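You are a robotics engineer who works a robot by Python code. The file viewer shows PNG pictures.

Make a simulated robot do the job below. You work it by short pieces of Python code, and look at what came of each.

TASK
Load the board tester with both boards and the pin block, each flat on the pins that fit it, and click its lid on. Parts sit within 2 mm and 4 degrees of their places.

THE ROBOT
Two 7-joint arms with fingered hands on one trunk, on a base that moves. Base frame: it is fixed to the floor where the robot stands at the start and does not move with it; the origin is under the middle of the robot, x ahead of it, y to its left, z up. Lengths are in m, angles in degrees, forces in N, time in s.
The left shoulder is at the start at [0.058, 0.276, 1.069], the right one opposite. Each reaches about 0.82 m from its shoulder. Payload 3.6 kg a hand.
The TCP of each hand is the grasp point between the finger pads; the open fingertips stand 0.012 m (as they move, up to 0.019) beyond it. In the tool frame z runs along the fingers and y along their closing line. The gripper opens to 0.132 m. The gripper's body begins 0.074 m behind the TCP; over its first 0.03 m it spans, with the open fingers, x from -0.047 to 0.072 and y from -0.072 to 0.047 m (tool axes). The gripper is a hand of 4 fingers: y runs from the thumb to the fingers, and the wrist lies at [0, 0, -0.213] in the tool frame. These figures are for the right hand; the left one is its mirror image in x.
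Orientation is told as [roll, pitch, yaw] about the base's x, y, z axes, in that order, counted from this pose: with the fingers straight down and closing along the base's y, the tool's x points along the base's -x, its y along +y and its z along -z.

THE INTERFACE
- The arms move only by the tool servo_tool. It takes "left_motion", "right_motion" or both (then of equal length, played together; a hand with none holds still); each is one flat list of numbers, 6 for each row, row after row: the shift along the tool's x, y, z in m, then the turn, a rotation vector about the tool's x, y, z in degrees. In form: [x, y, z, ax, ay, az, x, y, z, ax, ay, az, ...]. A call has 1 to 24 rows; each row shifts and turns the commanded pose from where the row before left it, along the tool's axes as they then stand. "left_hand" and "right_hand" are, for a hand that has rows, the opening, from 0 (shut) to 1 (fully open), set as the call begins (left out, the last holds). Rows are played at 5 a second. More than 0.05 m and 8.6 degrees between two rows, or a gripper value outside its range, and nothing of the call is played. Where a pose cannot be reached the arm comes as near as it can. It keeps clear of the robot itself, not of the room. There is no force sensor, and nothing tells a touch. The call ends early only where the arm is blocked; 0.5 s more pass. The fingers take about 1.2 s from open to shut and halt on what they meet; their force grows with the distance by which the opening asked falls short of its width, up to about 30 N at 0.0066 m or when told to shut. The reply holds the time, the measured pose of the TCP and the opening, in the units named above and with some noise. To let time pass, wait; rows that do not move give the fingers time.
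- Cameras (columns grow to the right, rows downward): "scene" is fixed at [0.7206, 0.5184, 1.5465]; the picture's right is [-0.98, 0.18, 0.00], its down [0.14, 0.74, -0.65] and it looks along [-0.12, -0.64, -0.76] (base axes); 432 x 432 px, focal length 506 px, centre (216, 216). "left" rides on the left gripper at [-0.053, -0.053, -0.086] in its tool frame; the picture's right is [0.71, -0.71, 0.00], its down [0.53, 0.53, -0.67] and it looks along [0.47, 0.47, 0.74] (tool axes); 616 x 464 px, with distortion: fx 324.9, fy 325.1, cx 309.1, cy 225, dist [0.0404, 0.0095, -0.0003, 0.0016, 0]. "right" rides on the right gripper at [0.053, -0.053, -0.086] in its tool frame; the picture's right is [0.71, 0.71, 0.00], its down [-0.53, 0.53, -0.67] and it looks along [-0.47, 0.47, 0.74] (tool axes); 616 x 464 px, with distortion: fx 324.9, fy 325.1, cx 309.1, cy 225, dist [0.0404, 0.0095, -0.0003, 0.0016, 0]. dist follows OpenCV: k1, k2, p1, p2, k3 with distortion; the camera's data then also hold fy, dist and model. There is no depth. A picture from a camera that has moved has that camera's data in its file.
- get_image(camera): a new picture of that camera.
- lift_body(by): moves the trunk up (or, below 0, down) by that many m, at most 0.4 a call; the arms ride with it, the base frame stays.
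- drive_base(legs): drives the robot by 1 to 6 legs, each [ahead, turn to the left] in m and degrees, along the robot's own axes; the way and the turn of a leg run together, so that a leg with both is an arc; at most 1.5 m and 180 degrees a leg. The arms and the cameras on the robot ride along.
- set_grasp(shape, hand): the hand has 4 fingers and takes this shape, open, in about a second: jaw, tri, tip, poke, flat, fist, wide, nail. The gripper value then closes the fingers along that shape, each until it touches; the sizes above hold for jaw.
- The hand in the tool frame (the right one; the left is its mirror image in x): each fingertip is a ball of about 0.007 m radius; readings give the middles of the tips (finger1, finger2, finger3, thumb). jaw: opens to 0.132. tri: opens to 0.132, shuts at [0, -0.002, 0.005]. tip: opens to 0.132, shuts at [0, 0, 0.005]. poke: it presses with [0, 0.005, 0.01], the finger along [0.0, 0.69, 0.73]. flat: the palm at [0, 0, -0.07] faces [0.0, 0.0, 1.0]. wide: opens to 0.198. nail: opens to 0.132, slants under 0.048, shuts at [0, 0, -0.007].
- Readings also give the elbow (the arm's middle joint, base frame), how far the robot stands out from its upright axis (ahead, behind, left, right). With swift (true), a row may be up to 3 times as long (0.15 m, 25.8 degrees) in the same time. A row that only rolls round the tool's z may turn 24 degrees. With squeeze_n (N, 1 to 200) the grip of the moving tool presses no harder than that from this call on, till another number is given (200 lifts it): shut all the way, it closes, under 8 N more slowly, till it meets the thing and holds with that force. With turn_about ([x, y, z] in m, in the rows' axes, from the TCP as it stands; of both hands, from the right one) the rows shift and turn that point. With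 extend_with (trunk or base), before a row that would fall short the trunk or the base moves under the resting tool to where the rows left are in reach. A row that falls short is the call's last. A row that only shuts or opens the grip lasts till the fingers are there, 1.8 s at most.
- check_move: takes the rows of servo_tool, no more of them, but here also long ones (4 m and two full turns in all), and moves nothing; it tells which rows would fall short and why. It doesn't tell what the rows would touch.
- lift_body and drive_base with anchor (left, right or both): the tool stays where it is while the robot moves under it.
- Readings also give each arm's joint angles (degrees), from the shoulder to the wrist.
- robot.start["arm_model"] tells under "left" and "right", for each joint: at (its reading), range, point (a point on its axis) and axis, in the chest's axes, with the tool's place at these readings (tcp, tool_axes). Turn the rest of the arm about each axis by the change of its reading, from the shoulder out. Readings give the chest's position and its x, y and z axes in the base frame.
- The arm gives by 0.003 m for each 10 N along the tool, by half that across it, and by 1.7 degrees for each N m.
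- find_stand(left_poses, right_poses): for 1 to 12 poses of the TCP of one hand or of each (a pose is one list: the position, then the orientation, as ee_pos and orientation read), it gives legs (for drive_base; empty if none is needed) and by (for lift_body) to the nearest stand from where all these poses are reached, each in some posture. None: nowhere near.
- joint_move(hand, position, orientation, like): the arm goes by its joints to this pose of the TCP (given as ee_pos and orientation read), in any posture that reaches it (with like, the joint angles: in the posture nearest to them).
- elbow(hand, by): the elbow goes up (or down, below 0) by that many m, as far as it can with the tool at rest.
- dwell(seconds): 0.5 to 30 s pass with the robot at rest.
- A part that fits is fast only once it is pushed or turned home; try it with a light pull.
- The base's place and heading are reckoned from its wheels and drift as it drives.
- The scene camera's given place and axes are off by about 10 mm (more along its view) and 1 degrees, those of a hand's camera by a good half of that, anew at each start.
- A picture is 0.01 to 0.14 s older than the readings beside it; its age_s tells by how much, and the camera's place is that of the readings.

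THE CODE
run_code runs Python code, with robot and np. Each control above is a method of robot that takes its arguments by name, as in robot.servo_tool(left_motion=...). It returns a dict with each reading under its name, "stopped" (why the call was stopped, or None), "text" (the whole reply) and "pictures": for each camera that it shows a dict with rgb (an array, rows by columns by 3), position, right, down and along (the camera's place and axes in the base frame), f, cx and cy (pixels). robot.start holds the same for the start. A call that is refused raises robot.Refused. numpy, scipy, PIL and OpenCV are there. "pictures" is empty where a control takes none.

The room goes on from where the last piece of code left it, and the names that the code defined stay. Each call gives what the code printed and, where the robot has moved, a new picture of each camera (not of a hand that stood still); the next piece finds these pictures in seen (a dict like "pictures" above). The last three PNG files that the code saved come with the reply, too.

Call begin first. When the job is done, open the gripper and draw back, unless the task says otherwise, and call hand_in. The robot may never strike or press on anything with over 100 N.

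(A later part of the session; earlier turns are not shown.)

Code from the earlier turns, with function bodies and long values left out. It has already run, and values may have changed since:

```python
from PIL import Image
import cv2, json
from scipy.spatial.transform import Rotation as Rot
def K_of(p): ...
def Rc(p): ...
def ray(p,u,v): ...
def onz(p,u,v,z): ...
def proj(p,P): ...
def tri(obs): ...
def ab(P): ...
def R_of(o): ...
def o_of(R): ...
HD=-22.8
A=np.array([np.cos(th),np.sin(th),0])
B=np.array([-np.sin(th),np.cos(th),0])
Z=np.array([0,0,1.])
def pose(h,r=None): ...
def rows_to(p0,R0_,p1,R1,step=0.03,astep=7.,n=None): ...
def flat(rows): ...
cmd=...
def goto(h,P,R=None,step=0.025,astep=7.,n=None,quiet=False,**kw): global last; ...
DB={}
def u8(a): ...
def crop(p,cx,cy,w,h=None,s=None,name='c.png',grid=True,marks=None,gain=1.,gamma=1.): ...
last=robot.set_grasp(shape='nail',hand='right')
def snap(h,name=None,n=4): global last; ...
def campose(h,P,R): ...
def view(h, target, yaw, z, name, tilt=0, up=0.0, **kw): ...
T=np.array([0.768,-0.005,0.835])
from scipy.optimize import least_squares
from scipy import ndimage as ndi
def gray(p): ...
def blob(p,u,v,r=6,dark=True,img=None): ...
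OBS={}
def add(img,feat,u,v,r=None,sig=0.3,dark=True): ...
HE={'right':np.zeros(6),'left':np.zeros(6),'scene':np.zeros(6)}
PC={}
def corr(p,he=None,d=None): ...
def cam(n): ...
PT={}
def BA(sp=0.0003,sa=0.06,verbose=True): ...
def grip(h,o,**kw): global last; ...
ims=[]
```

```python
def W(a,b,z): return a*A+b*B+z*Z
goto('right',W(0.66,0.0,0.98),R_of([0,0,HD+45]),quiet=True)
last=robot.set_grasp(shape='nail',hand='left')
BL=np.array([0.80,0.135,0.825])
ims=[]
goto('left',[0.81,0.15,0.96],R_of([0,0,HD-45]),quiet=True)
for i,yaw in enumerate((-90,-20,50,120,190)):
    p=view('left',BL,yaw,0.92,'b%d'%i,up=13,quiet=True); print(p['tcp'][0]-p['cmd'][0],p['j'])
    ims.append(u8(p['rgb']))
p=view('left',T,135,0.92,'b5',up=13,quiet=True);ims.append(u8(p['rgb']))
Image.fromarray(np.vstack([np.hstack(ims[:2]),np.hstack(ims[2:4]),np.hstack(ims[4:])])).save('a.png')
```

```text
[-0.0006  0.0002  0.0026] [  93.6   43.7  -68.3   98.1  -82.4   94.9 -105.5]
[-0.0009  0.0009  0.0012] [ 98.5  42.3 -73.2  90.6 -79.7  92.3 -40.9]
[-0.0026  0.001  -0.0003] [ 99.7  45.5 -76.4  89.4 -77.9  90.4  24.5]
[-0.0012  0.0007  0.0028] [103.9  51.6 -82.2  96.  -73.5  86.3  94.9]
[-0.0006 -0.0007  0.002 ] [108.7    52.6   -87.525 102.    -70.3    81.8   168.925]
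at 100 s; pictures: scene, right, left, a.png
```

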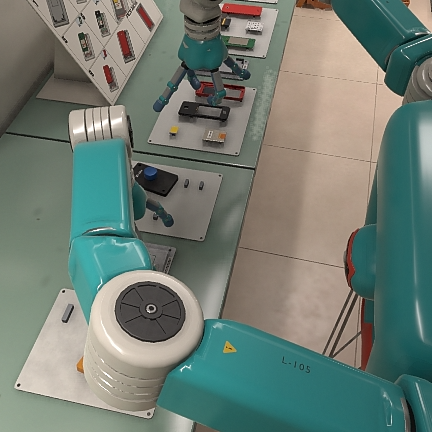

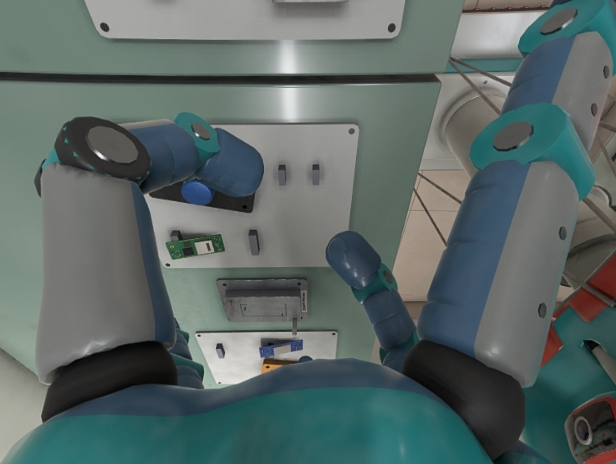

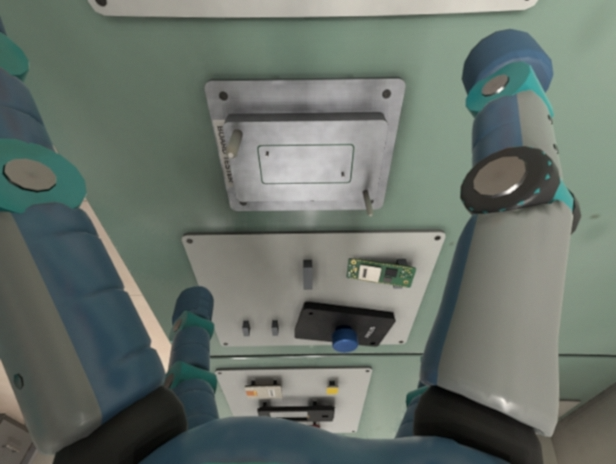

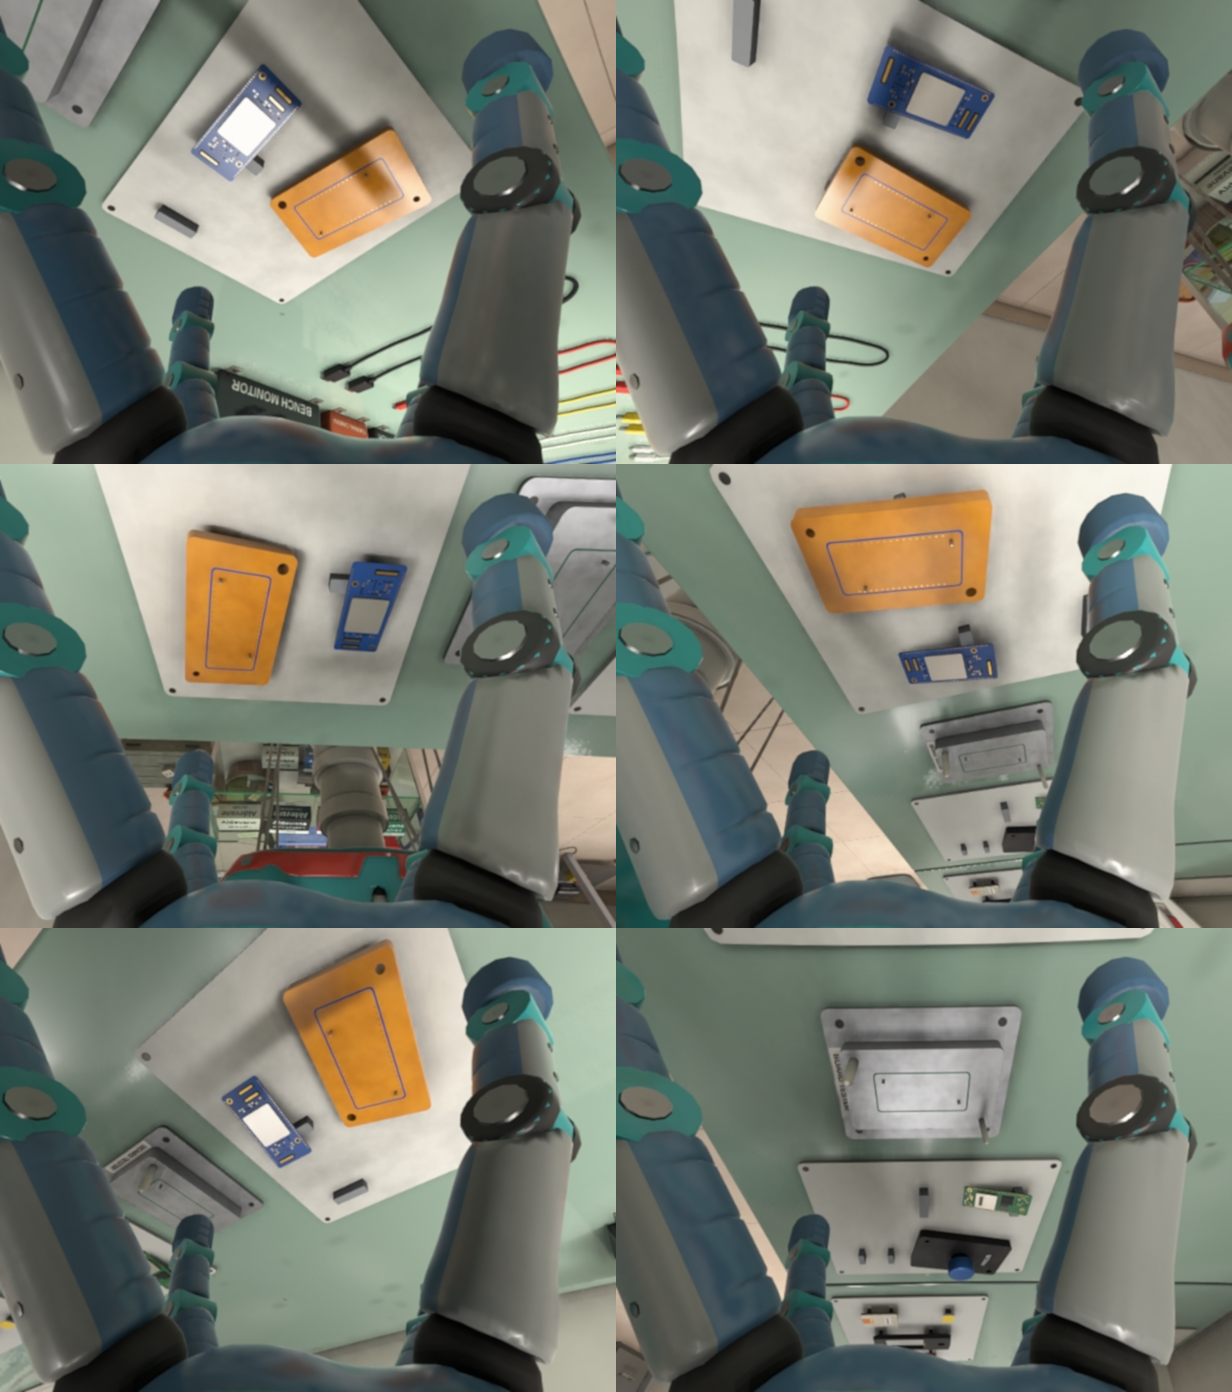

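```python
for img,d in {'b0':dict(fr_=(77,109,5),u1=(110,208,3.5),u4=(281,300,3),oB=(282,205,5),oS=(416,199,4.5)),
 'b1':dict(u2=(462,102,4.5),u3=(332,272,3.5),oB=(244,161,6),oS=(310,258,3.5)),
 'b2':dict(u3=(173,226,4),u2=(382,236,3.5),oB=(283,105,7),oS=(196,210,4),t3=(577,245,3.5)),
 'b3':dict(u3=(108,15,7),u2=(245,245,3),oB=(355,128,6),oS=(194,69,5.5),fl=(424,247,3),nl=(313,267,3),t3=(300,338,2.5)),
 'b4':dict(u2=(146,128,4.5),u1=(327,291,3),oB=(352,189,5),oS=(380,41,6),fl=(252,274,3)),
 'b5':dict(nl=(223,96,5),fl=(386,93,5),t3=(189,240,3.5),t4=(439,238,3.5),t2=(225,343,2.5),t1=(401,342,2.5))}.items():
    for f,(u,v,r_) in d.items(): add(img,f.replace('fr_','fl'),u,v,r_)
BA()
crop(DB['b3'],275,120,230,210,s=6,name='a.png')
crop(DB['b2'],295,140,240,180,s=5,name='b.png')
crop(DB['b0'],310,160,260,210,s=5,name='c.png')
```

```text
bad b3 nl [315.6532 267.0684] 1.897598637081649 37.6857
HE left [ 1.547  -4.4461 -3.6122] [0.2554 0.4843 0.6033]
HE right [ 2.8194  2.5565 -3.4942] [-0.1161  0.5141  0.0776]
b0 [-0.04 -0.52 -0.46] [-0.05  0.06 -0.06] rms 0.12 {}
b1 [0.02 0.24 0.06] [ 0.01  0.   -0.03] rms 0.14 {}
b2 [-0.73 -0.27  0.24] [-0.01  0.09  0.04] rms 0.09 {}
b3 [-0.06  0.41  0.19] [ 0.03  0.02 -0.01] rms 0.09 {}
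b4 [ 0.46  0.1  -0.02] [-0.   -0.09  0.04] rms 0.12 {}
b5 [ 0.02  0.36 -0.08] [0.06 0.01 0.01] rms 0.07 {}
g0 [-0.23 -0.05 -0.1 ] [-0.02  0.03  0.02] rms 0.08 {}
g1 [ 0.25 -0.18  0.99] [0.02 0.03 0.07] rms 0.19 {}
g2 [-0.3   0.1  -0.14] [ 0.02  0.02 -0.03] rms 0.08 {}
g3 [-0.19 -0.    0.03] [-0.01  0.04 -0.01] rms 0.11 {}
r0 [ 0.29 -0.05 -0.6 ] [-0.08 -0.07 -0.03] rms 0.12 {}
t0 [0.14 0.24 0.15] [ 0.   -0.02  0.02] rms 0.13 {}
t1 [-0.03 -0.25 -0.06] [-0.04 -0.01  0.  ] rms 0.08 {}
t2 [-0.34  0.01  0.12] [ 0.    0.04 -0.  ] rms 0.08 {}
t3 [ 0.15 -0.47  0.18] [-0.03 -0.03 -0.01] rms 0.19 {}
t4 [ 0.5   0.22 -0.29] [ 0.04 -0.03 -0.03] rms 0.21 {}
nl [0.738  0.0412 0.8214] [0.6643 0.324  0.8214] 4
fl [0.8228 0.0063 0.8215] [0.7561 0.3247 0.8215] 10
t4 [ 0.8329 -0.1209  0.8213] [0.8147 0.2113 0.8213] 5
t3 [ 0.6502 -0.0457  0.8211] [0.6171 0.2099 0.8211] 8
t1 [ 0.7708 -0.2716  0.8208] [0.8158 0.0483 0.8208] 3
fr [ 0.794  -0.0638  0.8214] [0.7567 0.2489 0.8214] 7
nr [ 0.709  -0.0288  0.8211] [0.6648 0.2482 0.8211] 6
u1 [0.8928 0.0239 0.8215] [0.8138 0.368  0.8215] 4
u2 [0.7099 0.0994 0.8211] [0.6159 0.3667 0.8211] 10
u4 [0.9551 0.1746 0.8214] [0.8128 0.531  0.8214] 2
gh1 [ 0.799  -0.1514  0.8327] [0.7953 0.1701 0.8327] 5
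gh2 [ 0.7633 -0.1204  0.8236] [0.7503 0.1848 0.8236] 4
t2 [ 0.5875 -0.1965  0.8205] [0.6177 0.0465 0.8205] 3
pn [0.7481 0.0057 0.8378] [0.6874 0.2951 0.8378] 3
pf [ 0.7848 -0.0255  0.8379] [0.7334 0.2806 0.8379] 3
Pn [0.7381 0.0227 0.8569] [0.6716 0.3069 0.8569] 3
Pf [ 0.7939 -0.0454  0.8569] [0.7495 0.2658 0.8569] 3
oB [0.8366 0.1346 0.8321] [0.719  0.4483 0.8321] 5
oS [0.7934 0.2115 0.8412] [0.6495 0.5024 0.8412] 5
u3 [0.7723 0.2499 0.8216] [0.6151 0.5296 0.8216] 3
at 100 s; pictures: a.png, b.png, c.png
```

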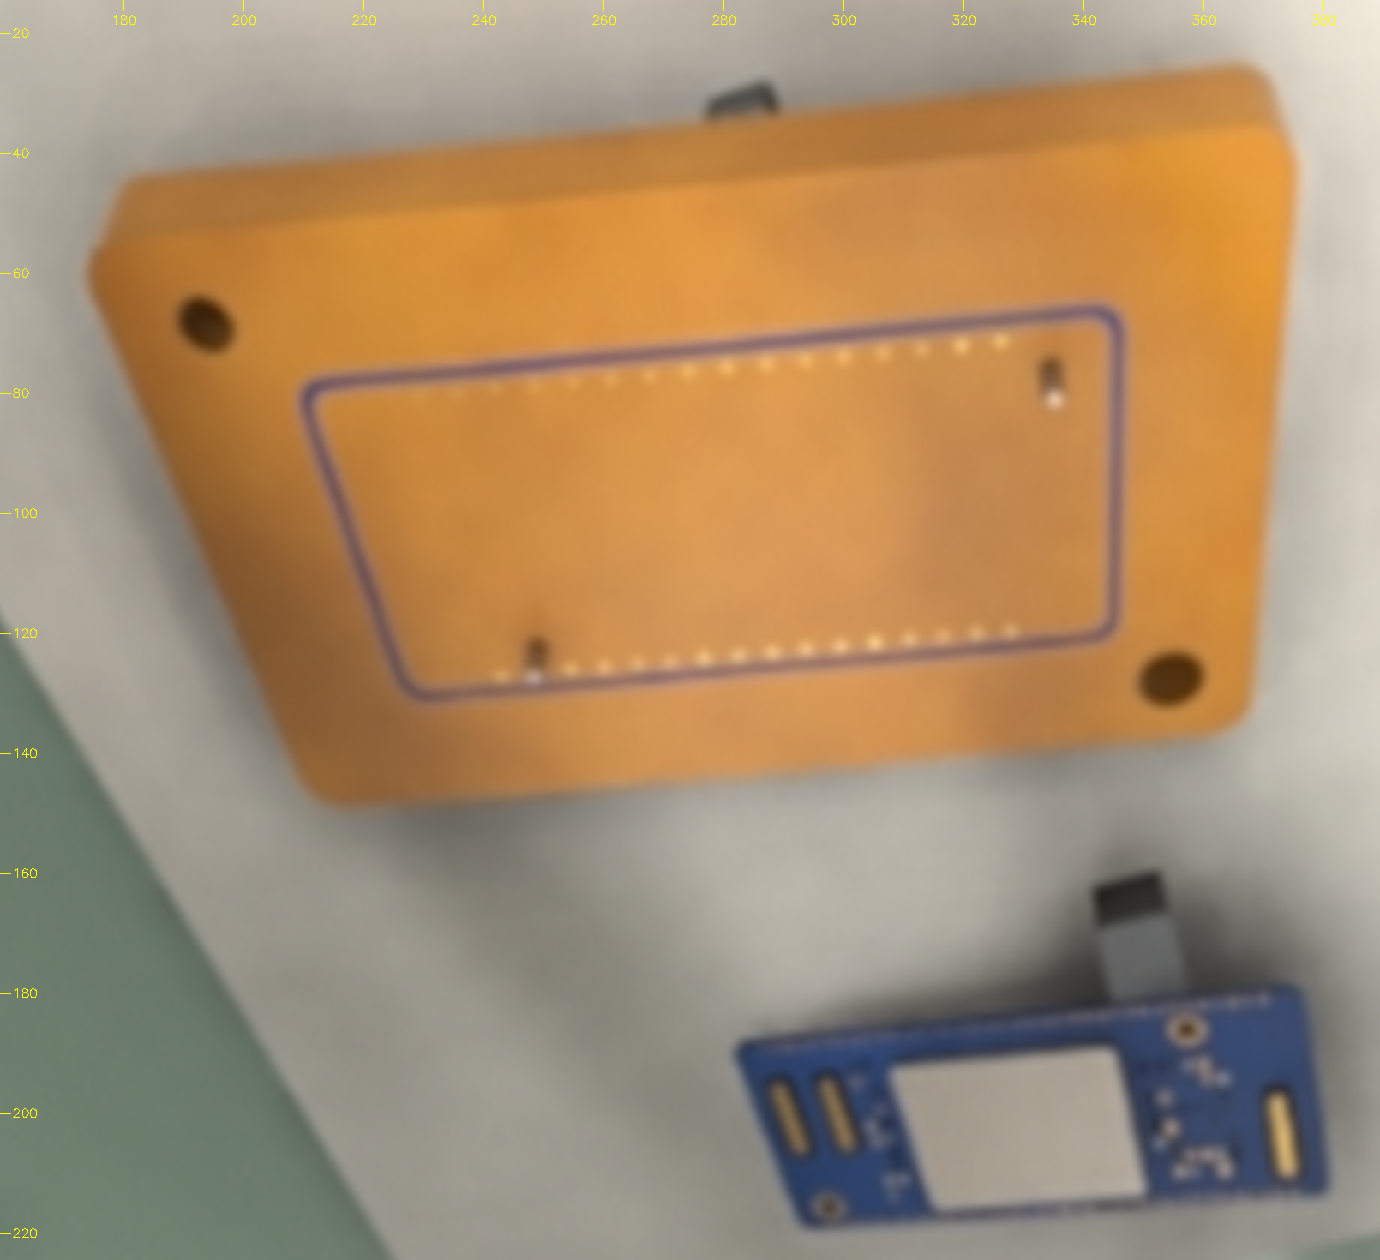

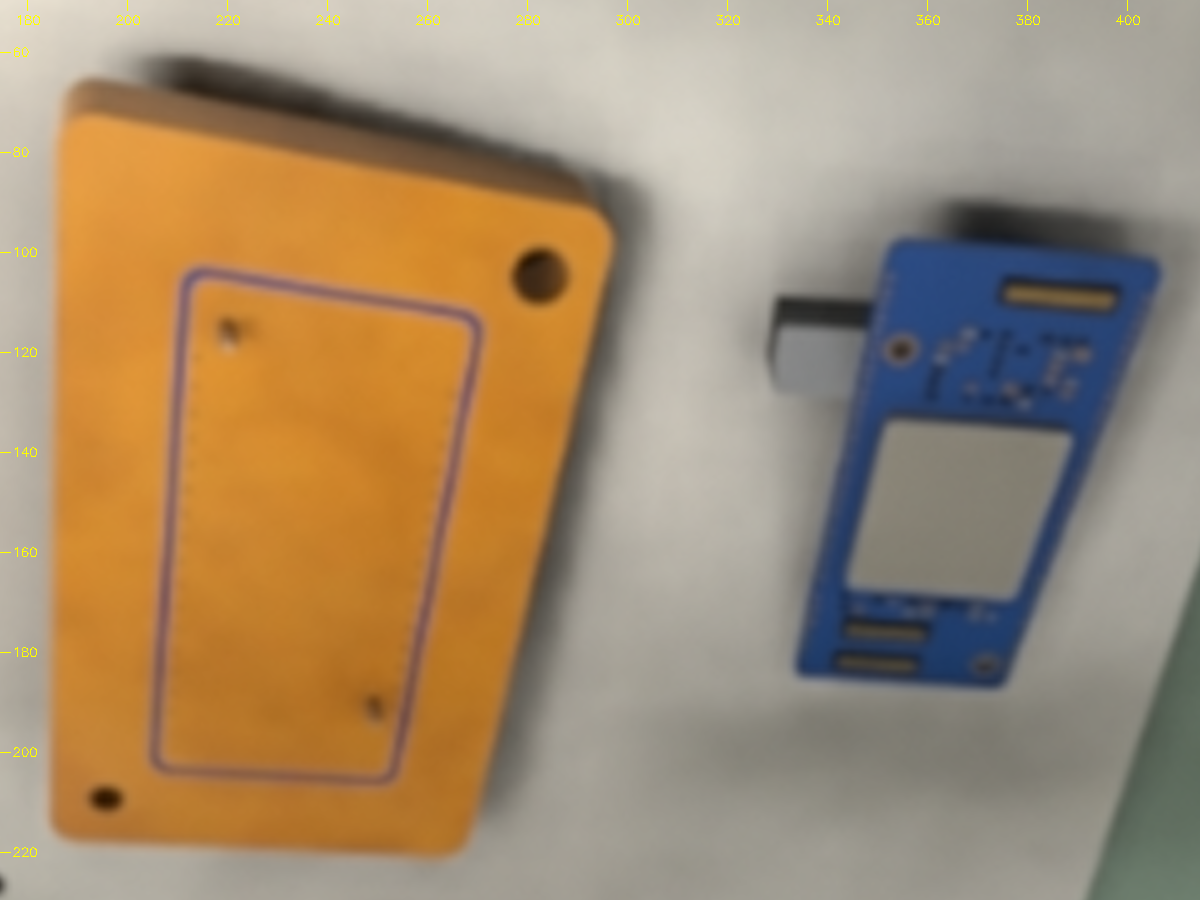

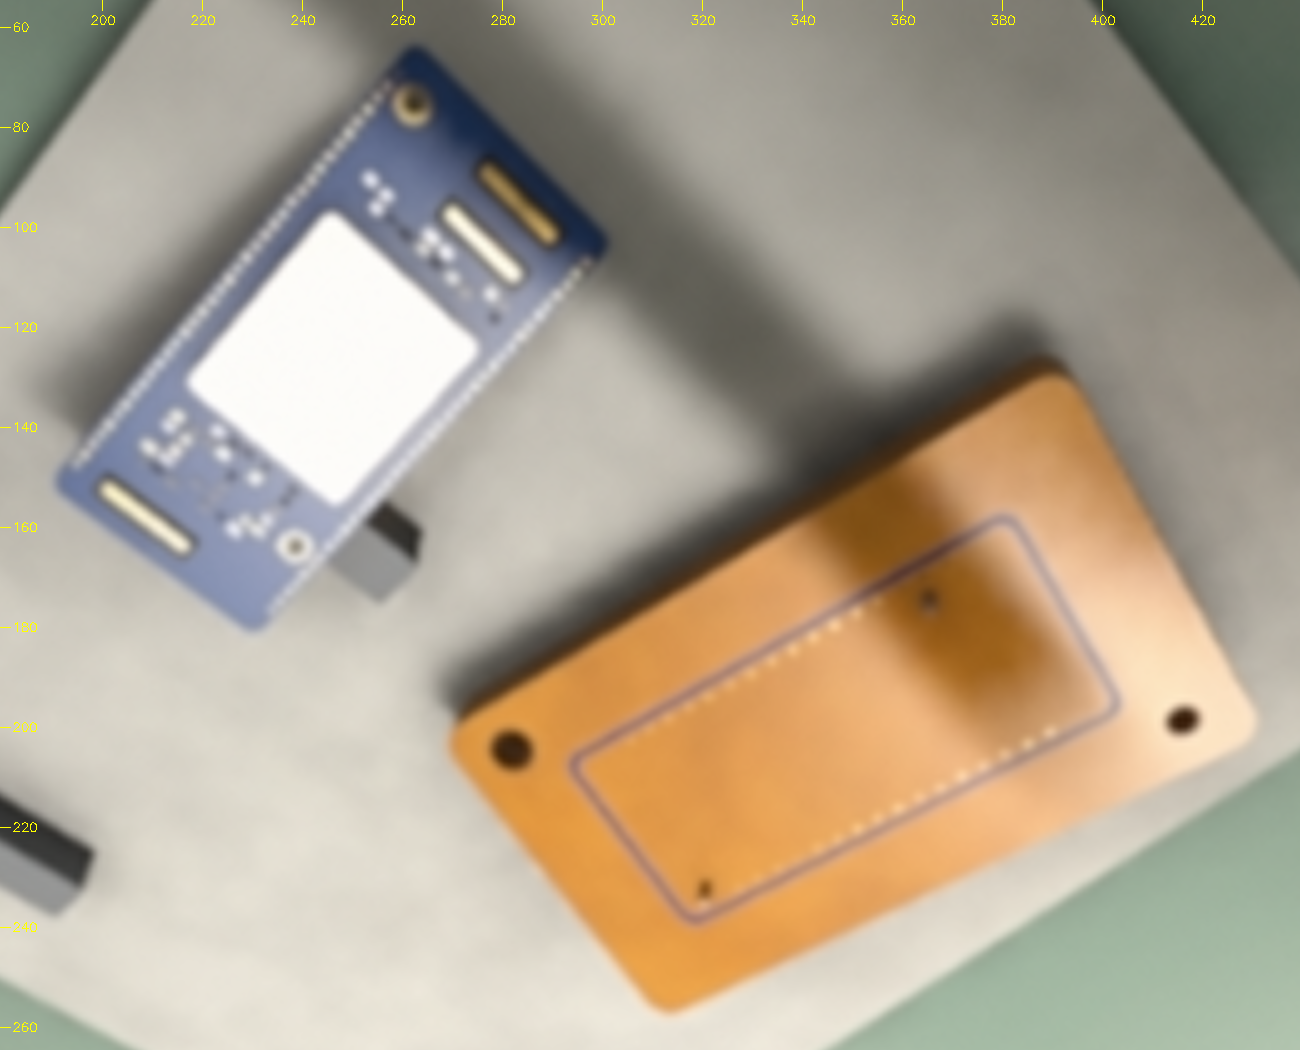

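```python
def auto(img,feats=('nl','fl','nr','fr','t1','t2','t3','t4','u1','u2','u3','u4'),rad=0.0027,skip=()):
    p=cam(img);got=[]
    for f in feats:
        if f in skip or f not in PT: continue
        d=(PT[f]-p['position'])@p['along']
        if d<0.05: continue
        u,v=proj(p,PT[f])[0]
        if not(8<u<608 and 8<v<400): continue
        dist=np.linalg.norm(PT[f]-p['position']);cs=(p['position'][2]-PT[f][2])/dist
        r_=rad*325/d; rexp=r_*np.sqrt(cs*dist/d)
        uv,rr,con=blob(DB[img],u,v,max(2.5,r_*1.25))
        if np.hypot(*(uv-[u,v]))<4.5 and 0.72<rr/rexp<1.15 and con>25: OBS[(img,f)]=(uv,0.3);got.append((f,np.round(uv-[u,v],1),round(rr/rexp,2)))
    print(img,got)
def tview(h,target,yaw,tx,ty,z,name,up=10):
    s=1 if h=='right' else -1
    R=R_of([0,0,HD+yaw])@Rot.from_rotvec(np.radians([tx,ty,0])).as_matrix()
    c,d=campose(h,np.zeros(3),R)
    d=Rot.from_rotvec(np.radians(up)*(R@np.array([0.7071,0.7071*s,0]))).apply(d)
    t=(target[2]-(z+c[2]))/d[2];P=np.array(target)-d*t-c
    chk=robot.check_move(**{h+'_motion':flat(rows_to(*cmd[h],P,R,n=6))})['text']
    if 'every row' not in chk: print('skip',name,chk[:200]);return
    goto(h,P,R,quiet=True);return snap(h,name,n=3)
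ims=[]
for i,(yaw,tx,ty) in enumerate([(135,18,-18),(135,-12,12),(135,16,16),(135,-16,-16)]):
    p=tview('left',T,yaw,tx,ty,0.945,'lt%d'%i)
    if p: ims.append(u8(p['rgb']));auto('lt%d'%i)
goto('left',W(0.68,0.56,0.98),R_of([0,0,HD+90]),quiet=True)
for i,(yaw,tx,ty) in enumerate([(45,18,18),(45,-12,-12),(45,16,-16),(45,-16,16)]):
    p=tview('right',T,yaw,tx,ty,0.945,'rt%d'%i)
    if p: ims.append(u8(p['rgb']));auto('rt%d'%i)
while len(ims)<8: ims.append(ims[0]*0)
Image.fromarray(np.vstack([np.hstack(ims[i:i+2]) for i in range(0,8,2)])).save('a.png')
BA()
```

```text
skip lt0 left hand would fall short: row 6 (row 6: the arm would meet the robot's body; short by 0.006 m and 4.0 degrees; no clear posture reaches the last pose from here; it does with the base 0.1 m ahead and
lt1 [('nl', array([1.5, 1.6]), np.float64(0.96)), ('fl', array([0.4, 2. ]), np.float64(0.93)), ('t3', array([1.2, 0.9]), np.float64(0.92)), ('t4', array([0.5, 0.9]), np.float64(0.89)), ('u2', array([2.7, 2.9]), np.float64(0.92))]
lt2 [('nl', array([ 3.9, -1.1]), np.float64(0.92)), ('fl', array([ 3.6, -0.7]), np.float64(0.89)), ('nr', array([ 3. , -0.4]), np.float64(0.89)), ('t2', array([2. , 0.3]), np.float64(1.06)), ('t3', array([ 2.4, -0.3]), np.float64(0.92)), ('t4', array([ 2.5, -0. ]), np.float64(0.88)), ('u1', array([ 3.9, -0.5]), np.float64(0.91))]
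skip lt3 left hand would fall short: row 6 (row 6: the arm is stretched; short by 0.008 m and 4.0 degrees; no clear posture reaches the last pose from here; it does with the base 0.1 m ahead and 0.0 to the lef
rt0 [('nl', array([-0.1, -2.2]), np.float64(0.94)), ('fl', array([-0.7, -1.9]), np.float64(0.91)), ('nr', array([-0.4, -2.9]), np.float64(0.93)), ('fr', array([-0.9, -2.7]), np.float64(0.95)), ('t3', array([-0.2, -3.5]), np.float64(0.99)), ('t4', array([-2. , -3.1]), np.float64(1.0)), ('u1', array([-0.8, -1.4]), np.float64(0.96)), ('u2', array([ 0. , -2.1]), np.float64(0.93))]
rt1 [('nr', array([-0.2, -0.4]), np.float64(0.97)), ('fr', array([ 0.1, -0.7]), np.float64(0.96)), ('t3', array([-0.2, -0.4]), np.float64(1.01)), ('t4', array([-0.2, -0.8]), np.float64(1.02)), ('u1', array([-0.2, -0.9]), np.float64(0.94)), ('u2', array([-0.5, -0.5]), np.float64(0.98))]
rt2 [('nl', array([-2.9,  0.1]), np.float64(0.95)), ('nr', array([-3.9,  0.4]), np.float64(0.94)), ('fr', array([-3. ,  0.5]), np.float64(0.96)), ('t4', array([-3.4,  0.7]), np.float64(1.01)), ('u1', array([-2.1,  0.2]), np.float64(0.92)), ('u2', array([-3.1,  0. ]), np.float64(0.96)), ('u4', array([-1.7,  0.1]), np.float64(1.04))]
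skip rt3 right hand would fall short: row 6 (row 6: the arm is stretched; short by 0.003 m and 1.0 degrees; no clear posture reaches the last pose from here; it does with the base 0.1 m ahead and 0.0 to the le
HE left [ 1.4901 -1.2    -7.0568] [0.286  0.4571 0.5944]
HE right [ 2.8453  5.5636 -7.0329] [-0.1495  0.5189  0.1286]
b0 [-0.04 -0.42 -0.47] [-0.03  0.06 -0.07] rms 0.13 {}
b1 [-0.03  0.21  0.07] [ 0.01  0.   -0.02] rms 0.12 {}
b2 [-0.75 -0.39  0.22] [-0.02  0.09  0.04] rms 0.1 {}
b3 [0.05 0.28 0.18] [ 0.02  0.01 -0.  ] rms 0.09 {}
b4 [ 0.59  0.09 -0.05] [ 0.   -0.1   0.05] rms 0.12 {}
b5 [ 0.2   0.44 -0.04] [ 0.03 -0.    0.  ] rms 0.09 {}
g0 [-0.17 -0.1  -0.12] [-0.03  0.02  0.02] rms 0.08 {}
g1 [ 0.27 -0.22  1.06] [0.02 0.03 0.08] rms 0.2 {}
g2 [-0.31  0.09 -0.08] [ 0.01  0.03 -0.03] rms 0.07 {}
g3 [-0.2  -0.    0.07] [-0.01  0.04 -0.01] rms 0.1 {}
lt1 [-0.08  0.42  0.13] [ 0.02  0.02 -0.04] rms 0.13 {}
lt2 [-0.37 -0.26 -0.33] [0.03 0.03 0.02] rms 0.17 {}
r0 [ 0.34 -0.09 -0.61] [-0.08 -0.09 -0.02] rms 0.12 {}
rt0 [-0.16 -0.14 -0.  ] [-0.01  0.04 -0.07] rms 0.09 {}
rt1 [0.32 0.72 0.36] [ 0.11 -0.09  0.04] rms 0.08 {}
rt2 [-0.31 -0.19 -0.09] [-0.02  0.05 -0.02] rms 0.07 {}
t0 [0.13 0.26 0.14] [ 0.01 -0.01  0.02] rms 0.13 {}
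t1 [-0.01 -0.2  -0.09] [-0.03 -0.02  0.01] rms 0.06 {}
t2 [-0.28  0.02  0.11] [0.   0.03 0.  ] rms 0.09 {}
t3 [ 0.22 -0.51  0.15] [-0.04 -0.04 -0.01] rms 0.18 {}
t4 [ 0.62  0.16 -0.37] [ 0.02 -0.03 -0.03] rms 0.19 {}
nl [0.738  0.0413 0.8259] [0.6644 0.324  0.8259] 8
fl [0.8229 0.0062 0.8261] [0.7562 0.3246 0.8261] 13
t4 [ 0.833  -0.1211  0.8259] [0.8148 0.2112 0.8259] 10
t3 [ 0.6501 -0.0456  0.8257] [0.617  0.2098 0.8257] 12
t1 [ 0.7707 -0.2721  0.8253] [0.8159 0.0479 0.8253] 3
fr [ 0.794  -0.0639  0.8259] [0.7567 0.2488 0.8259] 10
nr [ 0.709  -0.0288  0.8258] [0.6648 0.2482 0.8258] 10
u1 [0.893  0.0239 0.8261] [0.814  0.368  0.8261] 8
u2 [0.71   0.0993 0.8259] [0.616  0.3667 0.8259] 14
u4 [0.9554 0.1745 0.8259] [0.8131 0.5312 0.8259] 3
gh1 [ 0.799  -0.1515  0.8374] [0.7953 0.17   0.8374] 5
gh2 [ 0.7633 -0.1205  0.8283] [0.7504 0.1847 0.8283] 4
t2 [ 0.5873 -0.1965  0.8252] [0.6176 0.0464 0.8252] 4
pn [0.7481 0.0057 0.8423] [0.6875 0.2952 0.8423] 3
pf [ 0.7848 -0.0256  0.8424] [0.7334 0.2805 0.8424] 3
Pn [0.7381 0.0227 0.8614] [0.6717 0.307  0.8614] 3
Pf [ 0.794  -0.0455  0.8614] [0.7496 0.2657 0.8614] 3
oB [0.8366 0.1346 0.8369] [0.7191 0.4483 0.8369] 5
oS [0.7935 0.2114 0.8459] [0.6496 0.5024 0.8459] 5
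u3 [0.7724 0.2498 0.8263] [0.6152 0.5296 0.8263] 3
at 119 s; pictures: scene, right, left, a.png
```

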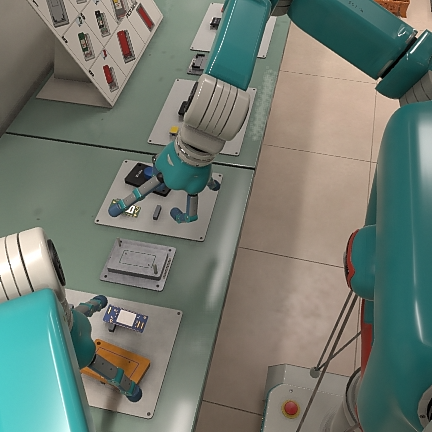

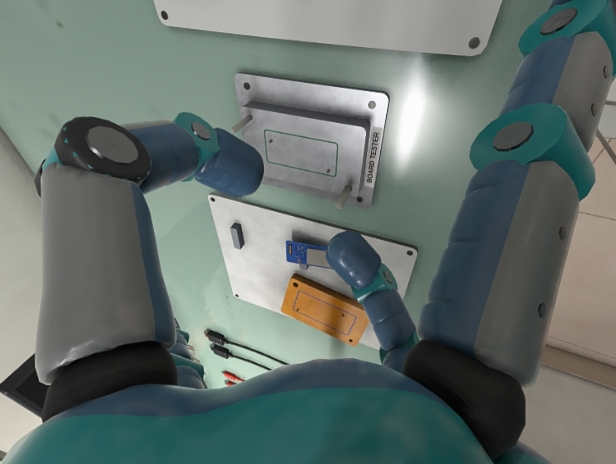

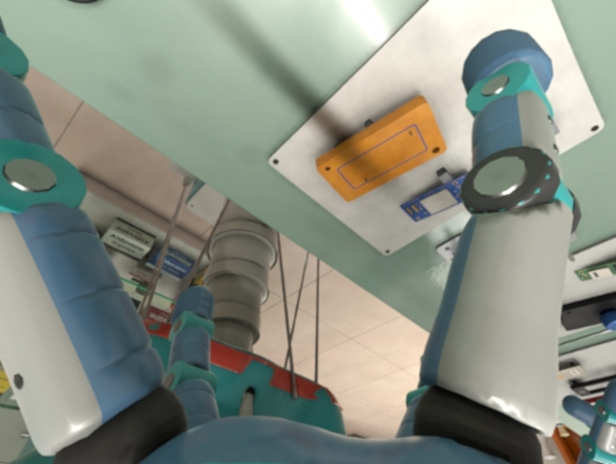

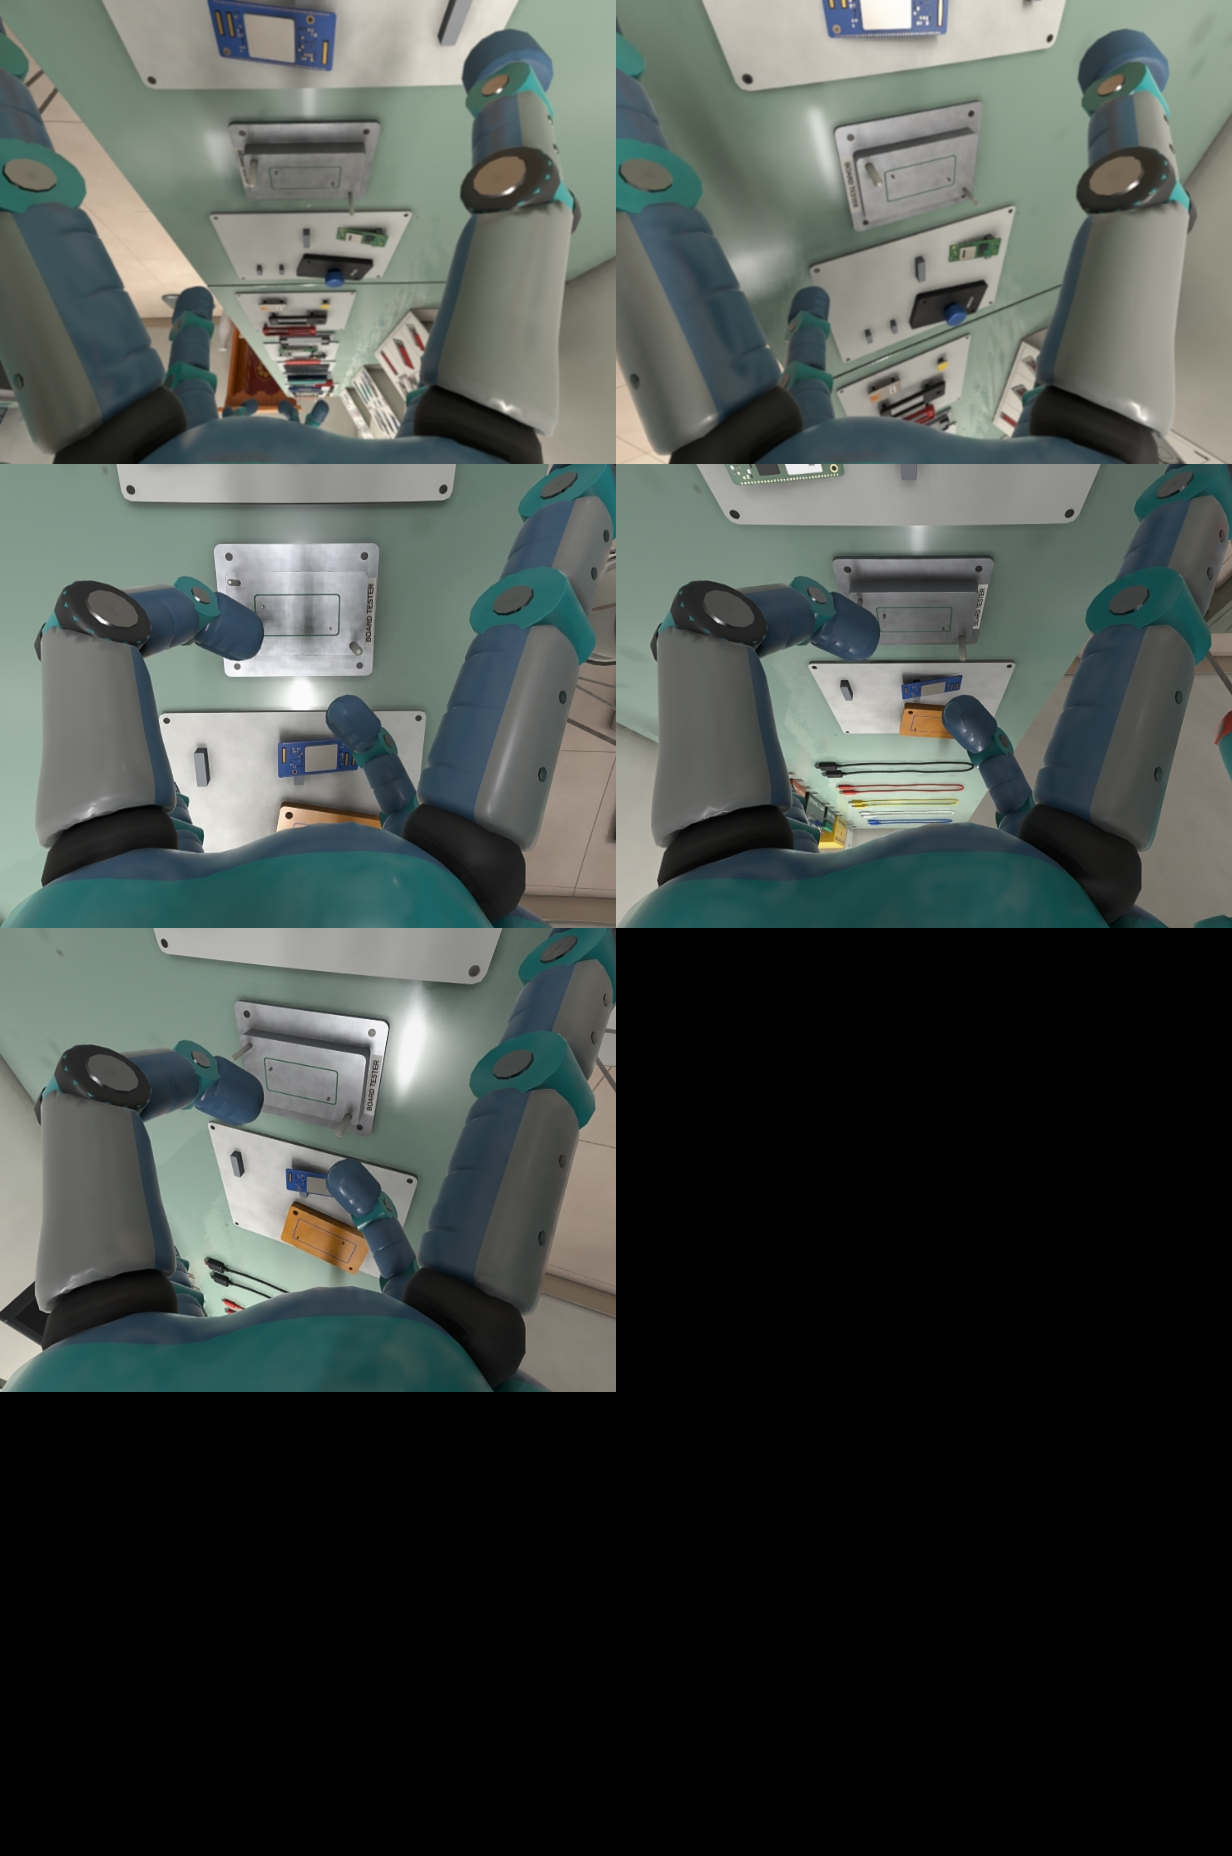

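```python
TC={}
for h in('right','left'):
    L=[p for p in DB.values() if p['hand']==h]
    t=np.array([p['tcp'][1].T@(p['position']-p['tcp'][0]) for p in L if 'tcp' in p]);Rs=Rot.from_matrix([p['tcp'][1].T@Rc(p) for p in L if 'tcp' in p])
    TC[h]=(t.mean(0),Rs.mean().as_matrix());print(h,t.mean(0),t.std(0),np.degrees((Rs*Rs.mean().inv()).as_rotvec().std(0)),TC[h][1].T)
def tcp_of(p):
    # tool pose implied by a corrected camera
    h=p['hand'];t,R=TC[h];he=HE[h]
    t2=t+R@he[:3];R2=R@Rot.from_rotvec(he[3:]).as_matrix()
    Rt=Rc(p)@R2.T;return p['position']-Rt@t2,Rt
def ortho(p,O,ex,ey,w,h,res=0.0001):
    xs=(np.arange(int(w/res))-int(w/res)/2+0.5)*res;ys=-(np.arange(int(h/res))-int(h/res)/2+0.5)*res
    X,Y=np.meshgrid(xs,ys);P=O+X[...,None]*ex+Y[...,None]*ey
    uv=fproj(p,P.reshape(-1,3)).reshape(X.shape+(2,)).astype(np.float32)
    return cv2.remap(p['rgb'].astype(np.float32),uv[...,0],uv[...,1],cv2.INTER_CUBIC)
def fproj(p,P):
    Q=(np.atleast_2d(P)-p['position'])@Rc(p);x=Q[:,0]/Q[:,2];y=Q[:,1]/Q[:,2]
    k1,k2,p1,p2,k3=p.get('dist',np.zeros(5));r2=x*x+y*y;f=1+k1*r2+k2*r2*r2
    xd=x*f+2*p1*x*y+p2*(r2+2*x*x);yd=y*f+p1*(r2+2*y*y)+2*p2*x*y
    return np.stack([p['f']*xd+p['cx'],p.get('fy',p['f'])*yd+p['cy']],1)
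def ruler(o,res=0.0001,step=5):
    o=u8(o).copy();H,Wd=o.shape[:2];k=0.001/res
    for m in range(-100,101,step):
        X=int(round(Wd/2-0.5+m*k));Y=int(round(H/2-0.5-m*k))
        if 0<=X<Wd: cv2.line(o,(X,0),(X,8),(255,255,0),1);cv2.putText(o,str(m),(X-10,20),0,0.38,(255,255,0),1)
        if 0<=Y<H: cv2.line(o,(0,Y),(8,Y),(255,255,0),1);cv2.putText(o,str(m),(10,Y+4),0,0.38,(255,255,0),1)
    return o
TO=(PT['nl']+PT['fl']+PT['nr']+PT['fr'])/4
ex=(PT['fl']+PT['fr']-PT['nl']-PT['nr']);ex[2]=0;TX=ex/np.linalg.norm(ex);TY=np.cross(Z,TX);print(TO,np.degrees(np.arctan2(TX[1],TX[0])))
def gmap(o): return np.clip((o[...,1]-o[...,0])/(o.mean(2)+10),0,None)
for z in np.arange(0.835,0.8405,0.0005):
    ms=[gmap(ortho(cam(n),np.r_[TO[:2],z],TX,TY,0.064,0.036,0.0002)) for n in('t0','t1','t2','t3','t4')]
    ms=[(m-m.mean())/m.std() for m in ms];print(round(z,4),np.round(np.mean(ms,0).var(),3),end='; ')
for f in('pn','pf','Pn','Pf'): print(f,np.array([(PT[f]-TO)@TX,(PT[f]-TO)@TY,PT[f][2]])*1000)
p=cam('n28');P,R=tcp_of(p)
o=crop(p,308,215,300,220,s=4,name=None)
for t in ([0,0.0255,-0.006],[0,-0.0255,-0.006]):
    c=P+R@np.array(t);u,v=fproj(p,c)[0];rad=0.007*325/((c-p['position'])@p['along'])
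    cv2.circle(o,(int((u-158+.5)*4),int((v-105+.5)*4)),int(rad*4),(255,0,0),1)
Image.fromarray(o).save('a.png')
```

```text
right [ 0.0525 -0.053  -0.0863] [0.001  0.0006 0.0008] [0.0895 0.0489 0.0778] [[ 0.7066  0.7076  0.0009]
 [-0.526   0.5262 -0.6682]
 [-0.4733  0.4717  0.744 ]]
left [-0.0525 -0.0534 -0.0869] [0.0016 0.0008 0.0006] [0.098  0.1026 0.0514] [[ 0.7075 -0.7067 -0.0002]
 [ 0.5254  0.5261 -0.6687]
 [ 0.4727  0.473   0.7436]]
[ 0.766  -0.0113  0.8259] -22.41139187283226
0.835 0.405; 0.8355 0.473; 0.836 0.562; 0.8365 0.674; 0.837 0.798; 0.8375 0.893; 0.838 0.894; 0.8385 0.797; 0.839 0.671; 0.8395 0.559; 0.84 0.47; 0.8405 0.405; pn [-22.9934   8.9056 842.3324]
pf [ 22.8759  -6.031  842.4311]
Pn [-38.7158  20.8297 861.423 ]
Pf [ 38.9202 -20.9418 861.4393]
at 119 s; pictures: a.png
```

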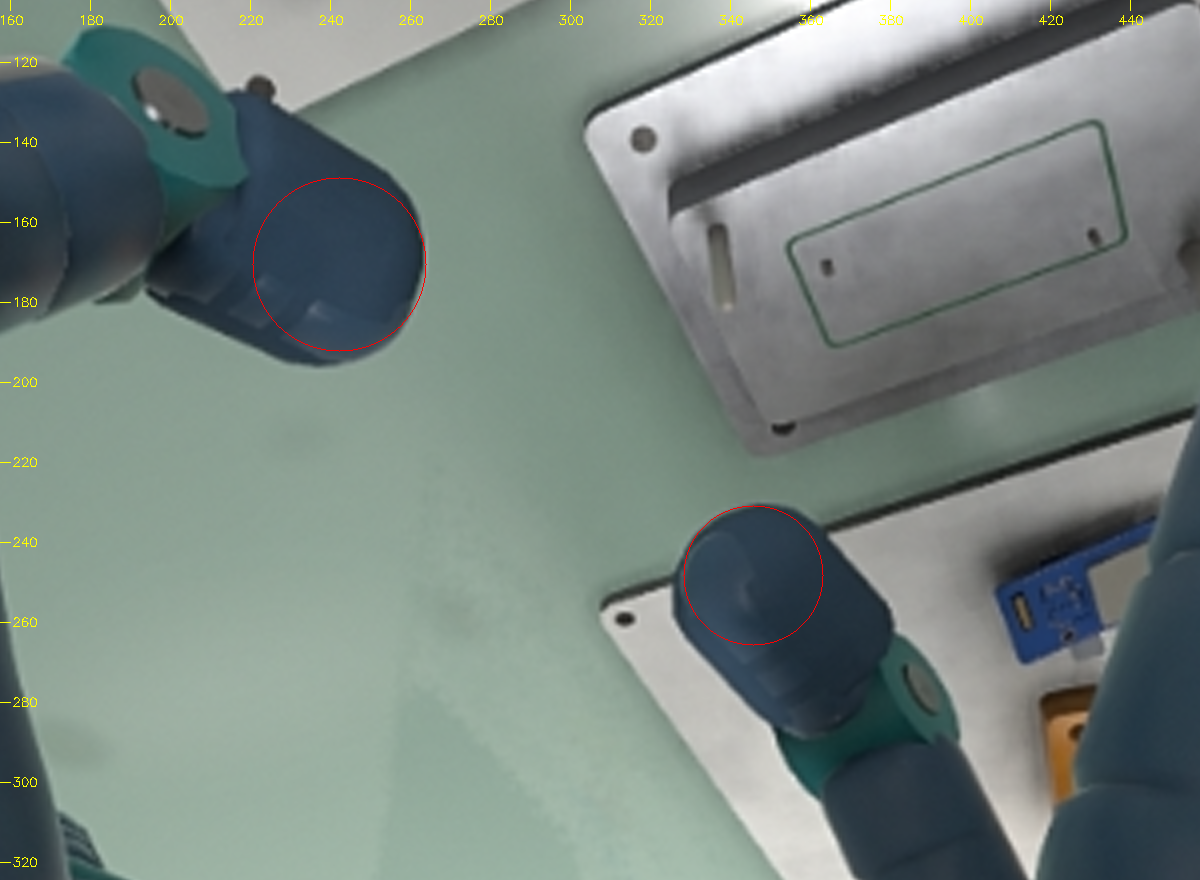

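```python
for h,s in(('right',1),('left',-1)): TC[h]=(np.array([0.0528*s,-0.053,-0.0863]),TC[h][1])
ZD=0.8378;ZT=0.8259
TO=np.r_[TO[:2],ZD]
def frame2(P1,P2,m1,m2,roll):
    # frame with model points m1,m2 (2D, top face) at P1,P2, rolled about the line
    u=(P2-P1)/np.linalg.norm(P2-P1);v=np.cross(Z,u);v/=np.linalg.norm(v);w=np.cross(u,v)
    v,w=v*np.cos(roll)+w*np.sin(roll),w*np.cos(roll)-v*np.sin(roll)
    m1=np.array(m1);m2=np.array(m2);a=np.arctan2(*(m2-m1)[::-1])
    R=np.stack([u,v,w],1)@Rot.from_euler('z',-a).as_matrix()
    return (P1+P2)/2-R@np.r_[(m1+m2)/2,0],R
def hp(o,s=8):
    g=np.log(o+20);return g-ndi.gaussian_filter(g,(s,s,0))
def bestroll(P1,P2,m1,m2,names,w,h,rng=np.arange(-16,16.1,0.5)):
    sc=[]
    for r_ in rng:
        O,R=frame2(P1,P2,m1,m2,np.radians(r_))
        ms=[hp(ortho(cam(n),O,R[:,0],R[:,1],w,h,0.0003),5) for n in names];ms=[m/m.std() for m in ms];sc.append(np.mean(ms,0).var())
    r_=rng[np.argmax(sc)];print('roll',r_,max(sc));return frame2(P1,P2,m1,m2,np.radians(r_))
GH=np.array([[-0.023,0.009],[0.023,-0.006]])
GO,GR=bestroll(PT['gh2'],PT['gh1'],GH[0],GH[1],['g0','g1','g2','g3','r0'],0.054,0.026)
print('green',GO,ab(GO),Rot.from_matrix(GR).as_euler('xyz',degrees=True))
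oo=[ruler(ortho(cam(n),GO,GR[:,0],GR[:,1],0.066,0.04)) for n in('g0','g1','g2','g3')]
Image.fromarray(np.vstack([np.hstack(oo[:2]),np.hstack(oo[2:])])).save('a.png')
OH=np.array([[-0.039,0.021],[0.039,-0.021]])
OO,OR=bestroll(PT['oB'],PT['oS'],OH[0],OH[1],['b0','b1','b2','b3','b4'],0.08,0.044)
print('orange',OO,ab(OO),Rot.from_matrix(OR).as_euler('xyz',degrees=True),np.linalg.norm(PT['oB']-PT['oS']))
oo=[ruler(ortho(cam(n),OO,OR[:,0],OR[:,1],0.105,0.07,0.00015),0.00015) for n in('b0','b2','b3','b4')]
Image.fromarray(np.vstack([np.hstack(oo[:2]),np.hstack(oo[2:])])).save('b.png')
for img,d in {'b0':dict(bh1=(262.3,75.3,2.3),bh2=(238.5,163.7,2)),'b2':dict(bh1=(371.5,182.5,2),bh2=(354.5,119.5,2.3)),'b3':dict(bh1=(297.5,215.7,1.8),bh2=(357.2,186,2))}.items():
    for f,(u,v,r_) in d.items(): add(img,f,u,v,sig=0.5)
for f in('bh1','bh2'):
    X,e=tri([(cam(i),*OBS[(i,g)][0]) for i,g in OBS if g==f]);PT[f]=X;print(f,X,ab(X),e)
print(np.linalg.norm(PT['bh1']-PT['bh2']))
```

```text
roll 4.0 0.73765546
green [ 0.7806 -0.1374  0.8328] [0.7728 0.1758 0.8328] [  0.3917 -11.5622 -22.5579]
roll -11.0 0.7927061
orange [0.8151 0.173  0.8414] [0.6843 0.4753 0.8414] [-12.4588  -0.0178 147.0383] 0.08857667183458606
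bh1 [0.7642 0.098  0.8276] [0.6665 0.3864 0.8276] [array([-0.1, -0.1]), array([-0. ,  0.2]), array([ 0.1, -0.1])]
bh2 [0.8161 0.0993 0.837 ] [0.7139 0.4078 0.837 ] [array([ 0.1, -0. ]), array([0.1, 0.1]), array([ 0.1, -0. ])]
0.05280785279966879
at 119 s; pictures: a.png, b.png
```

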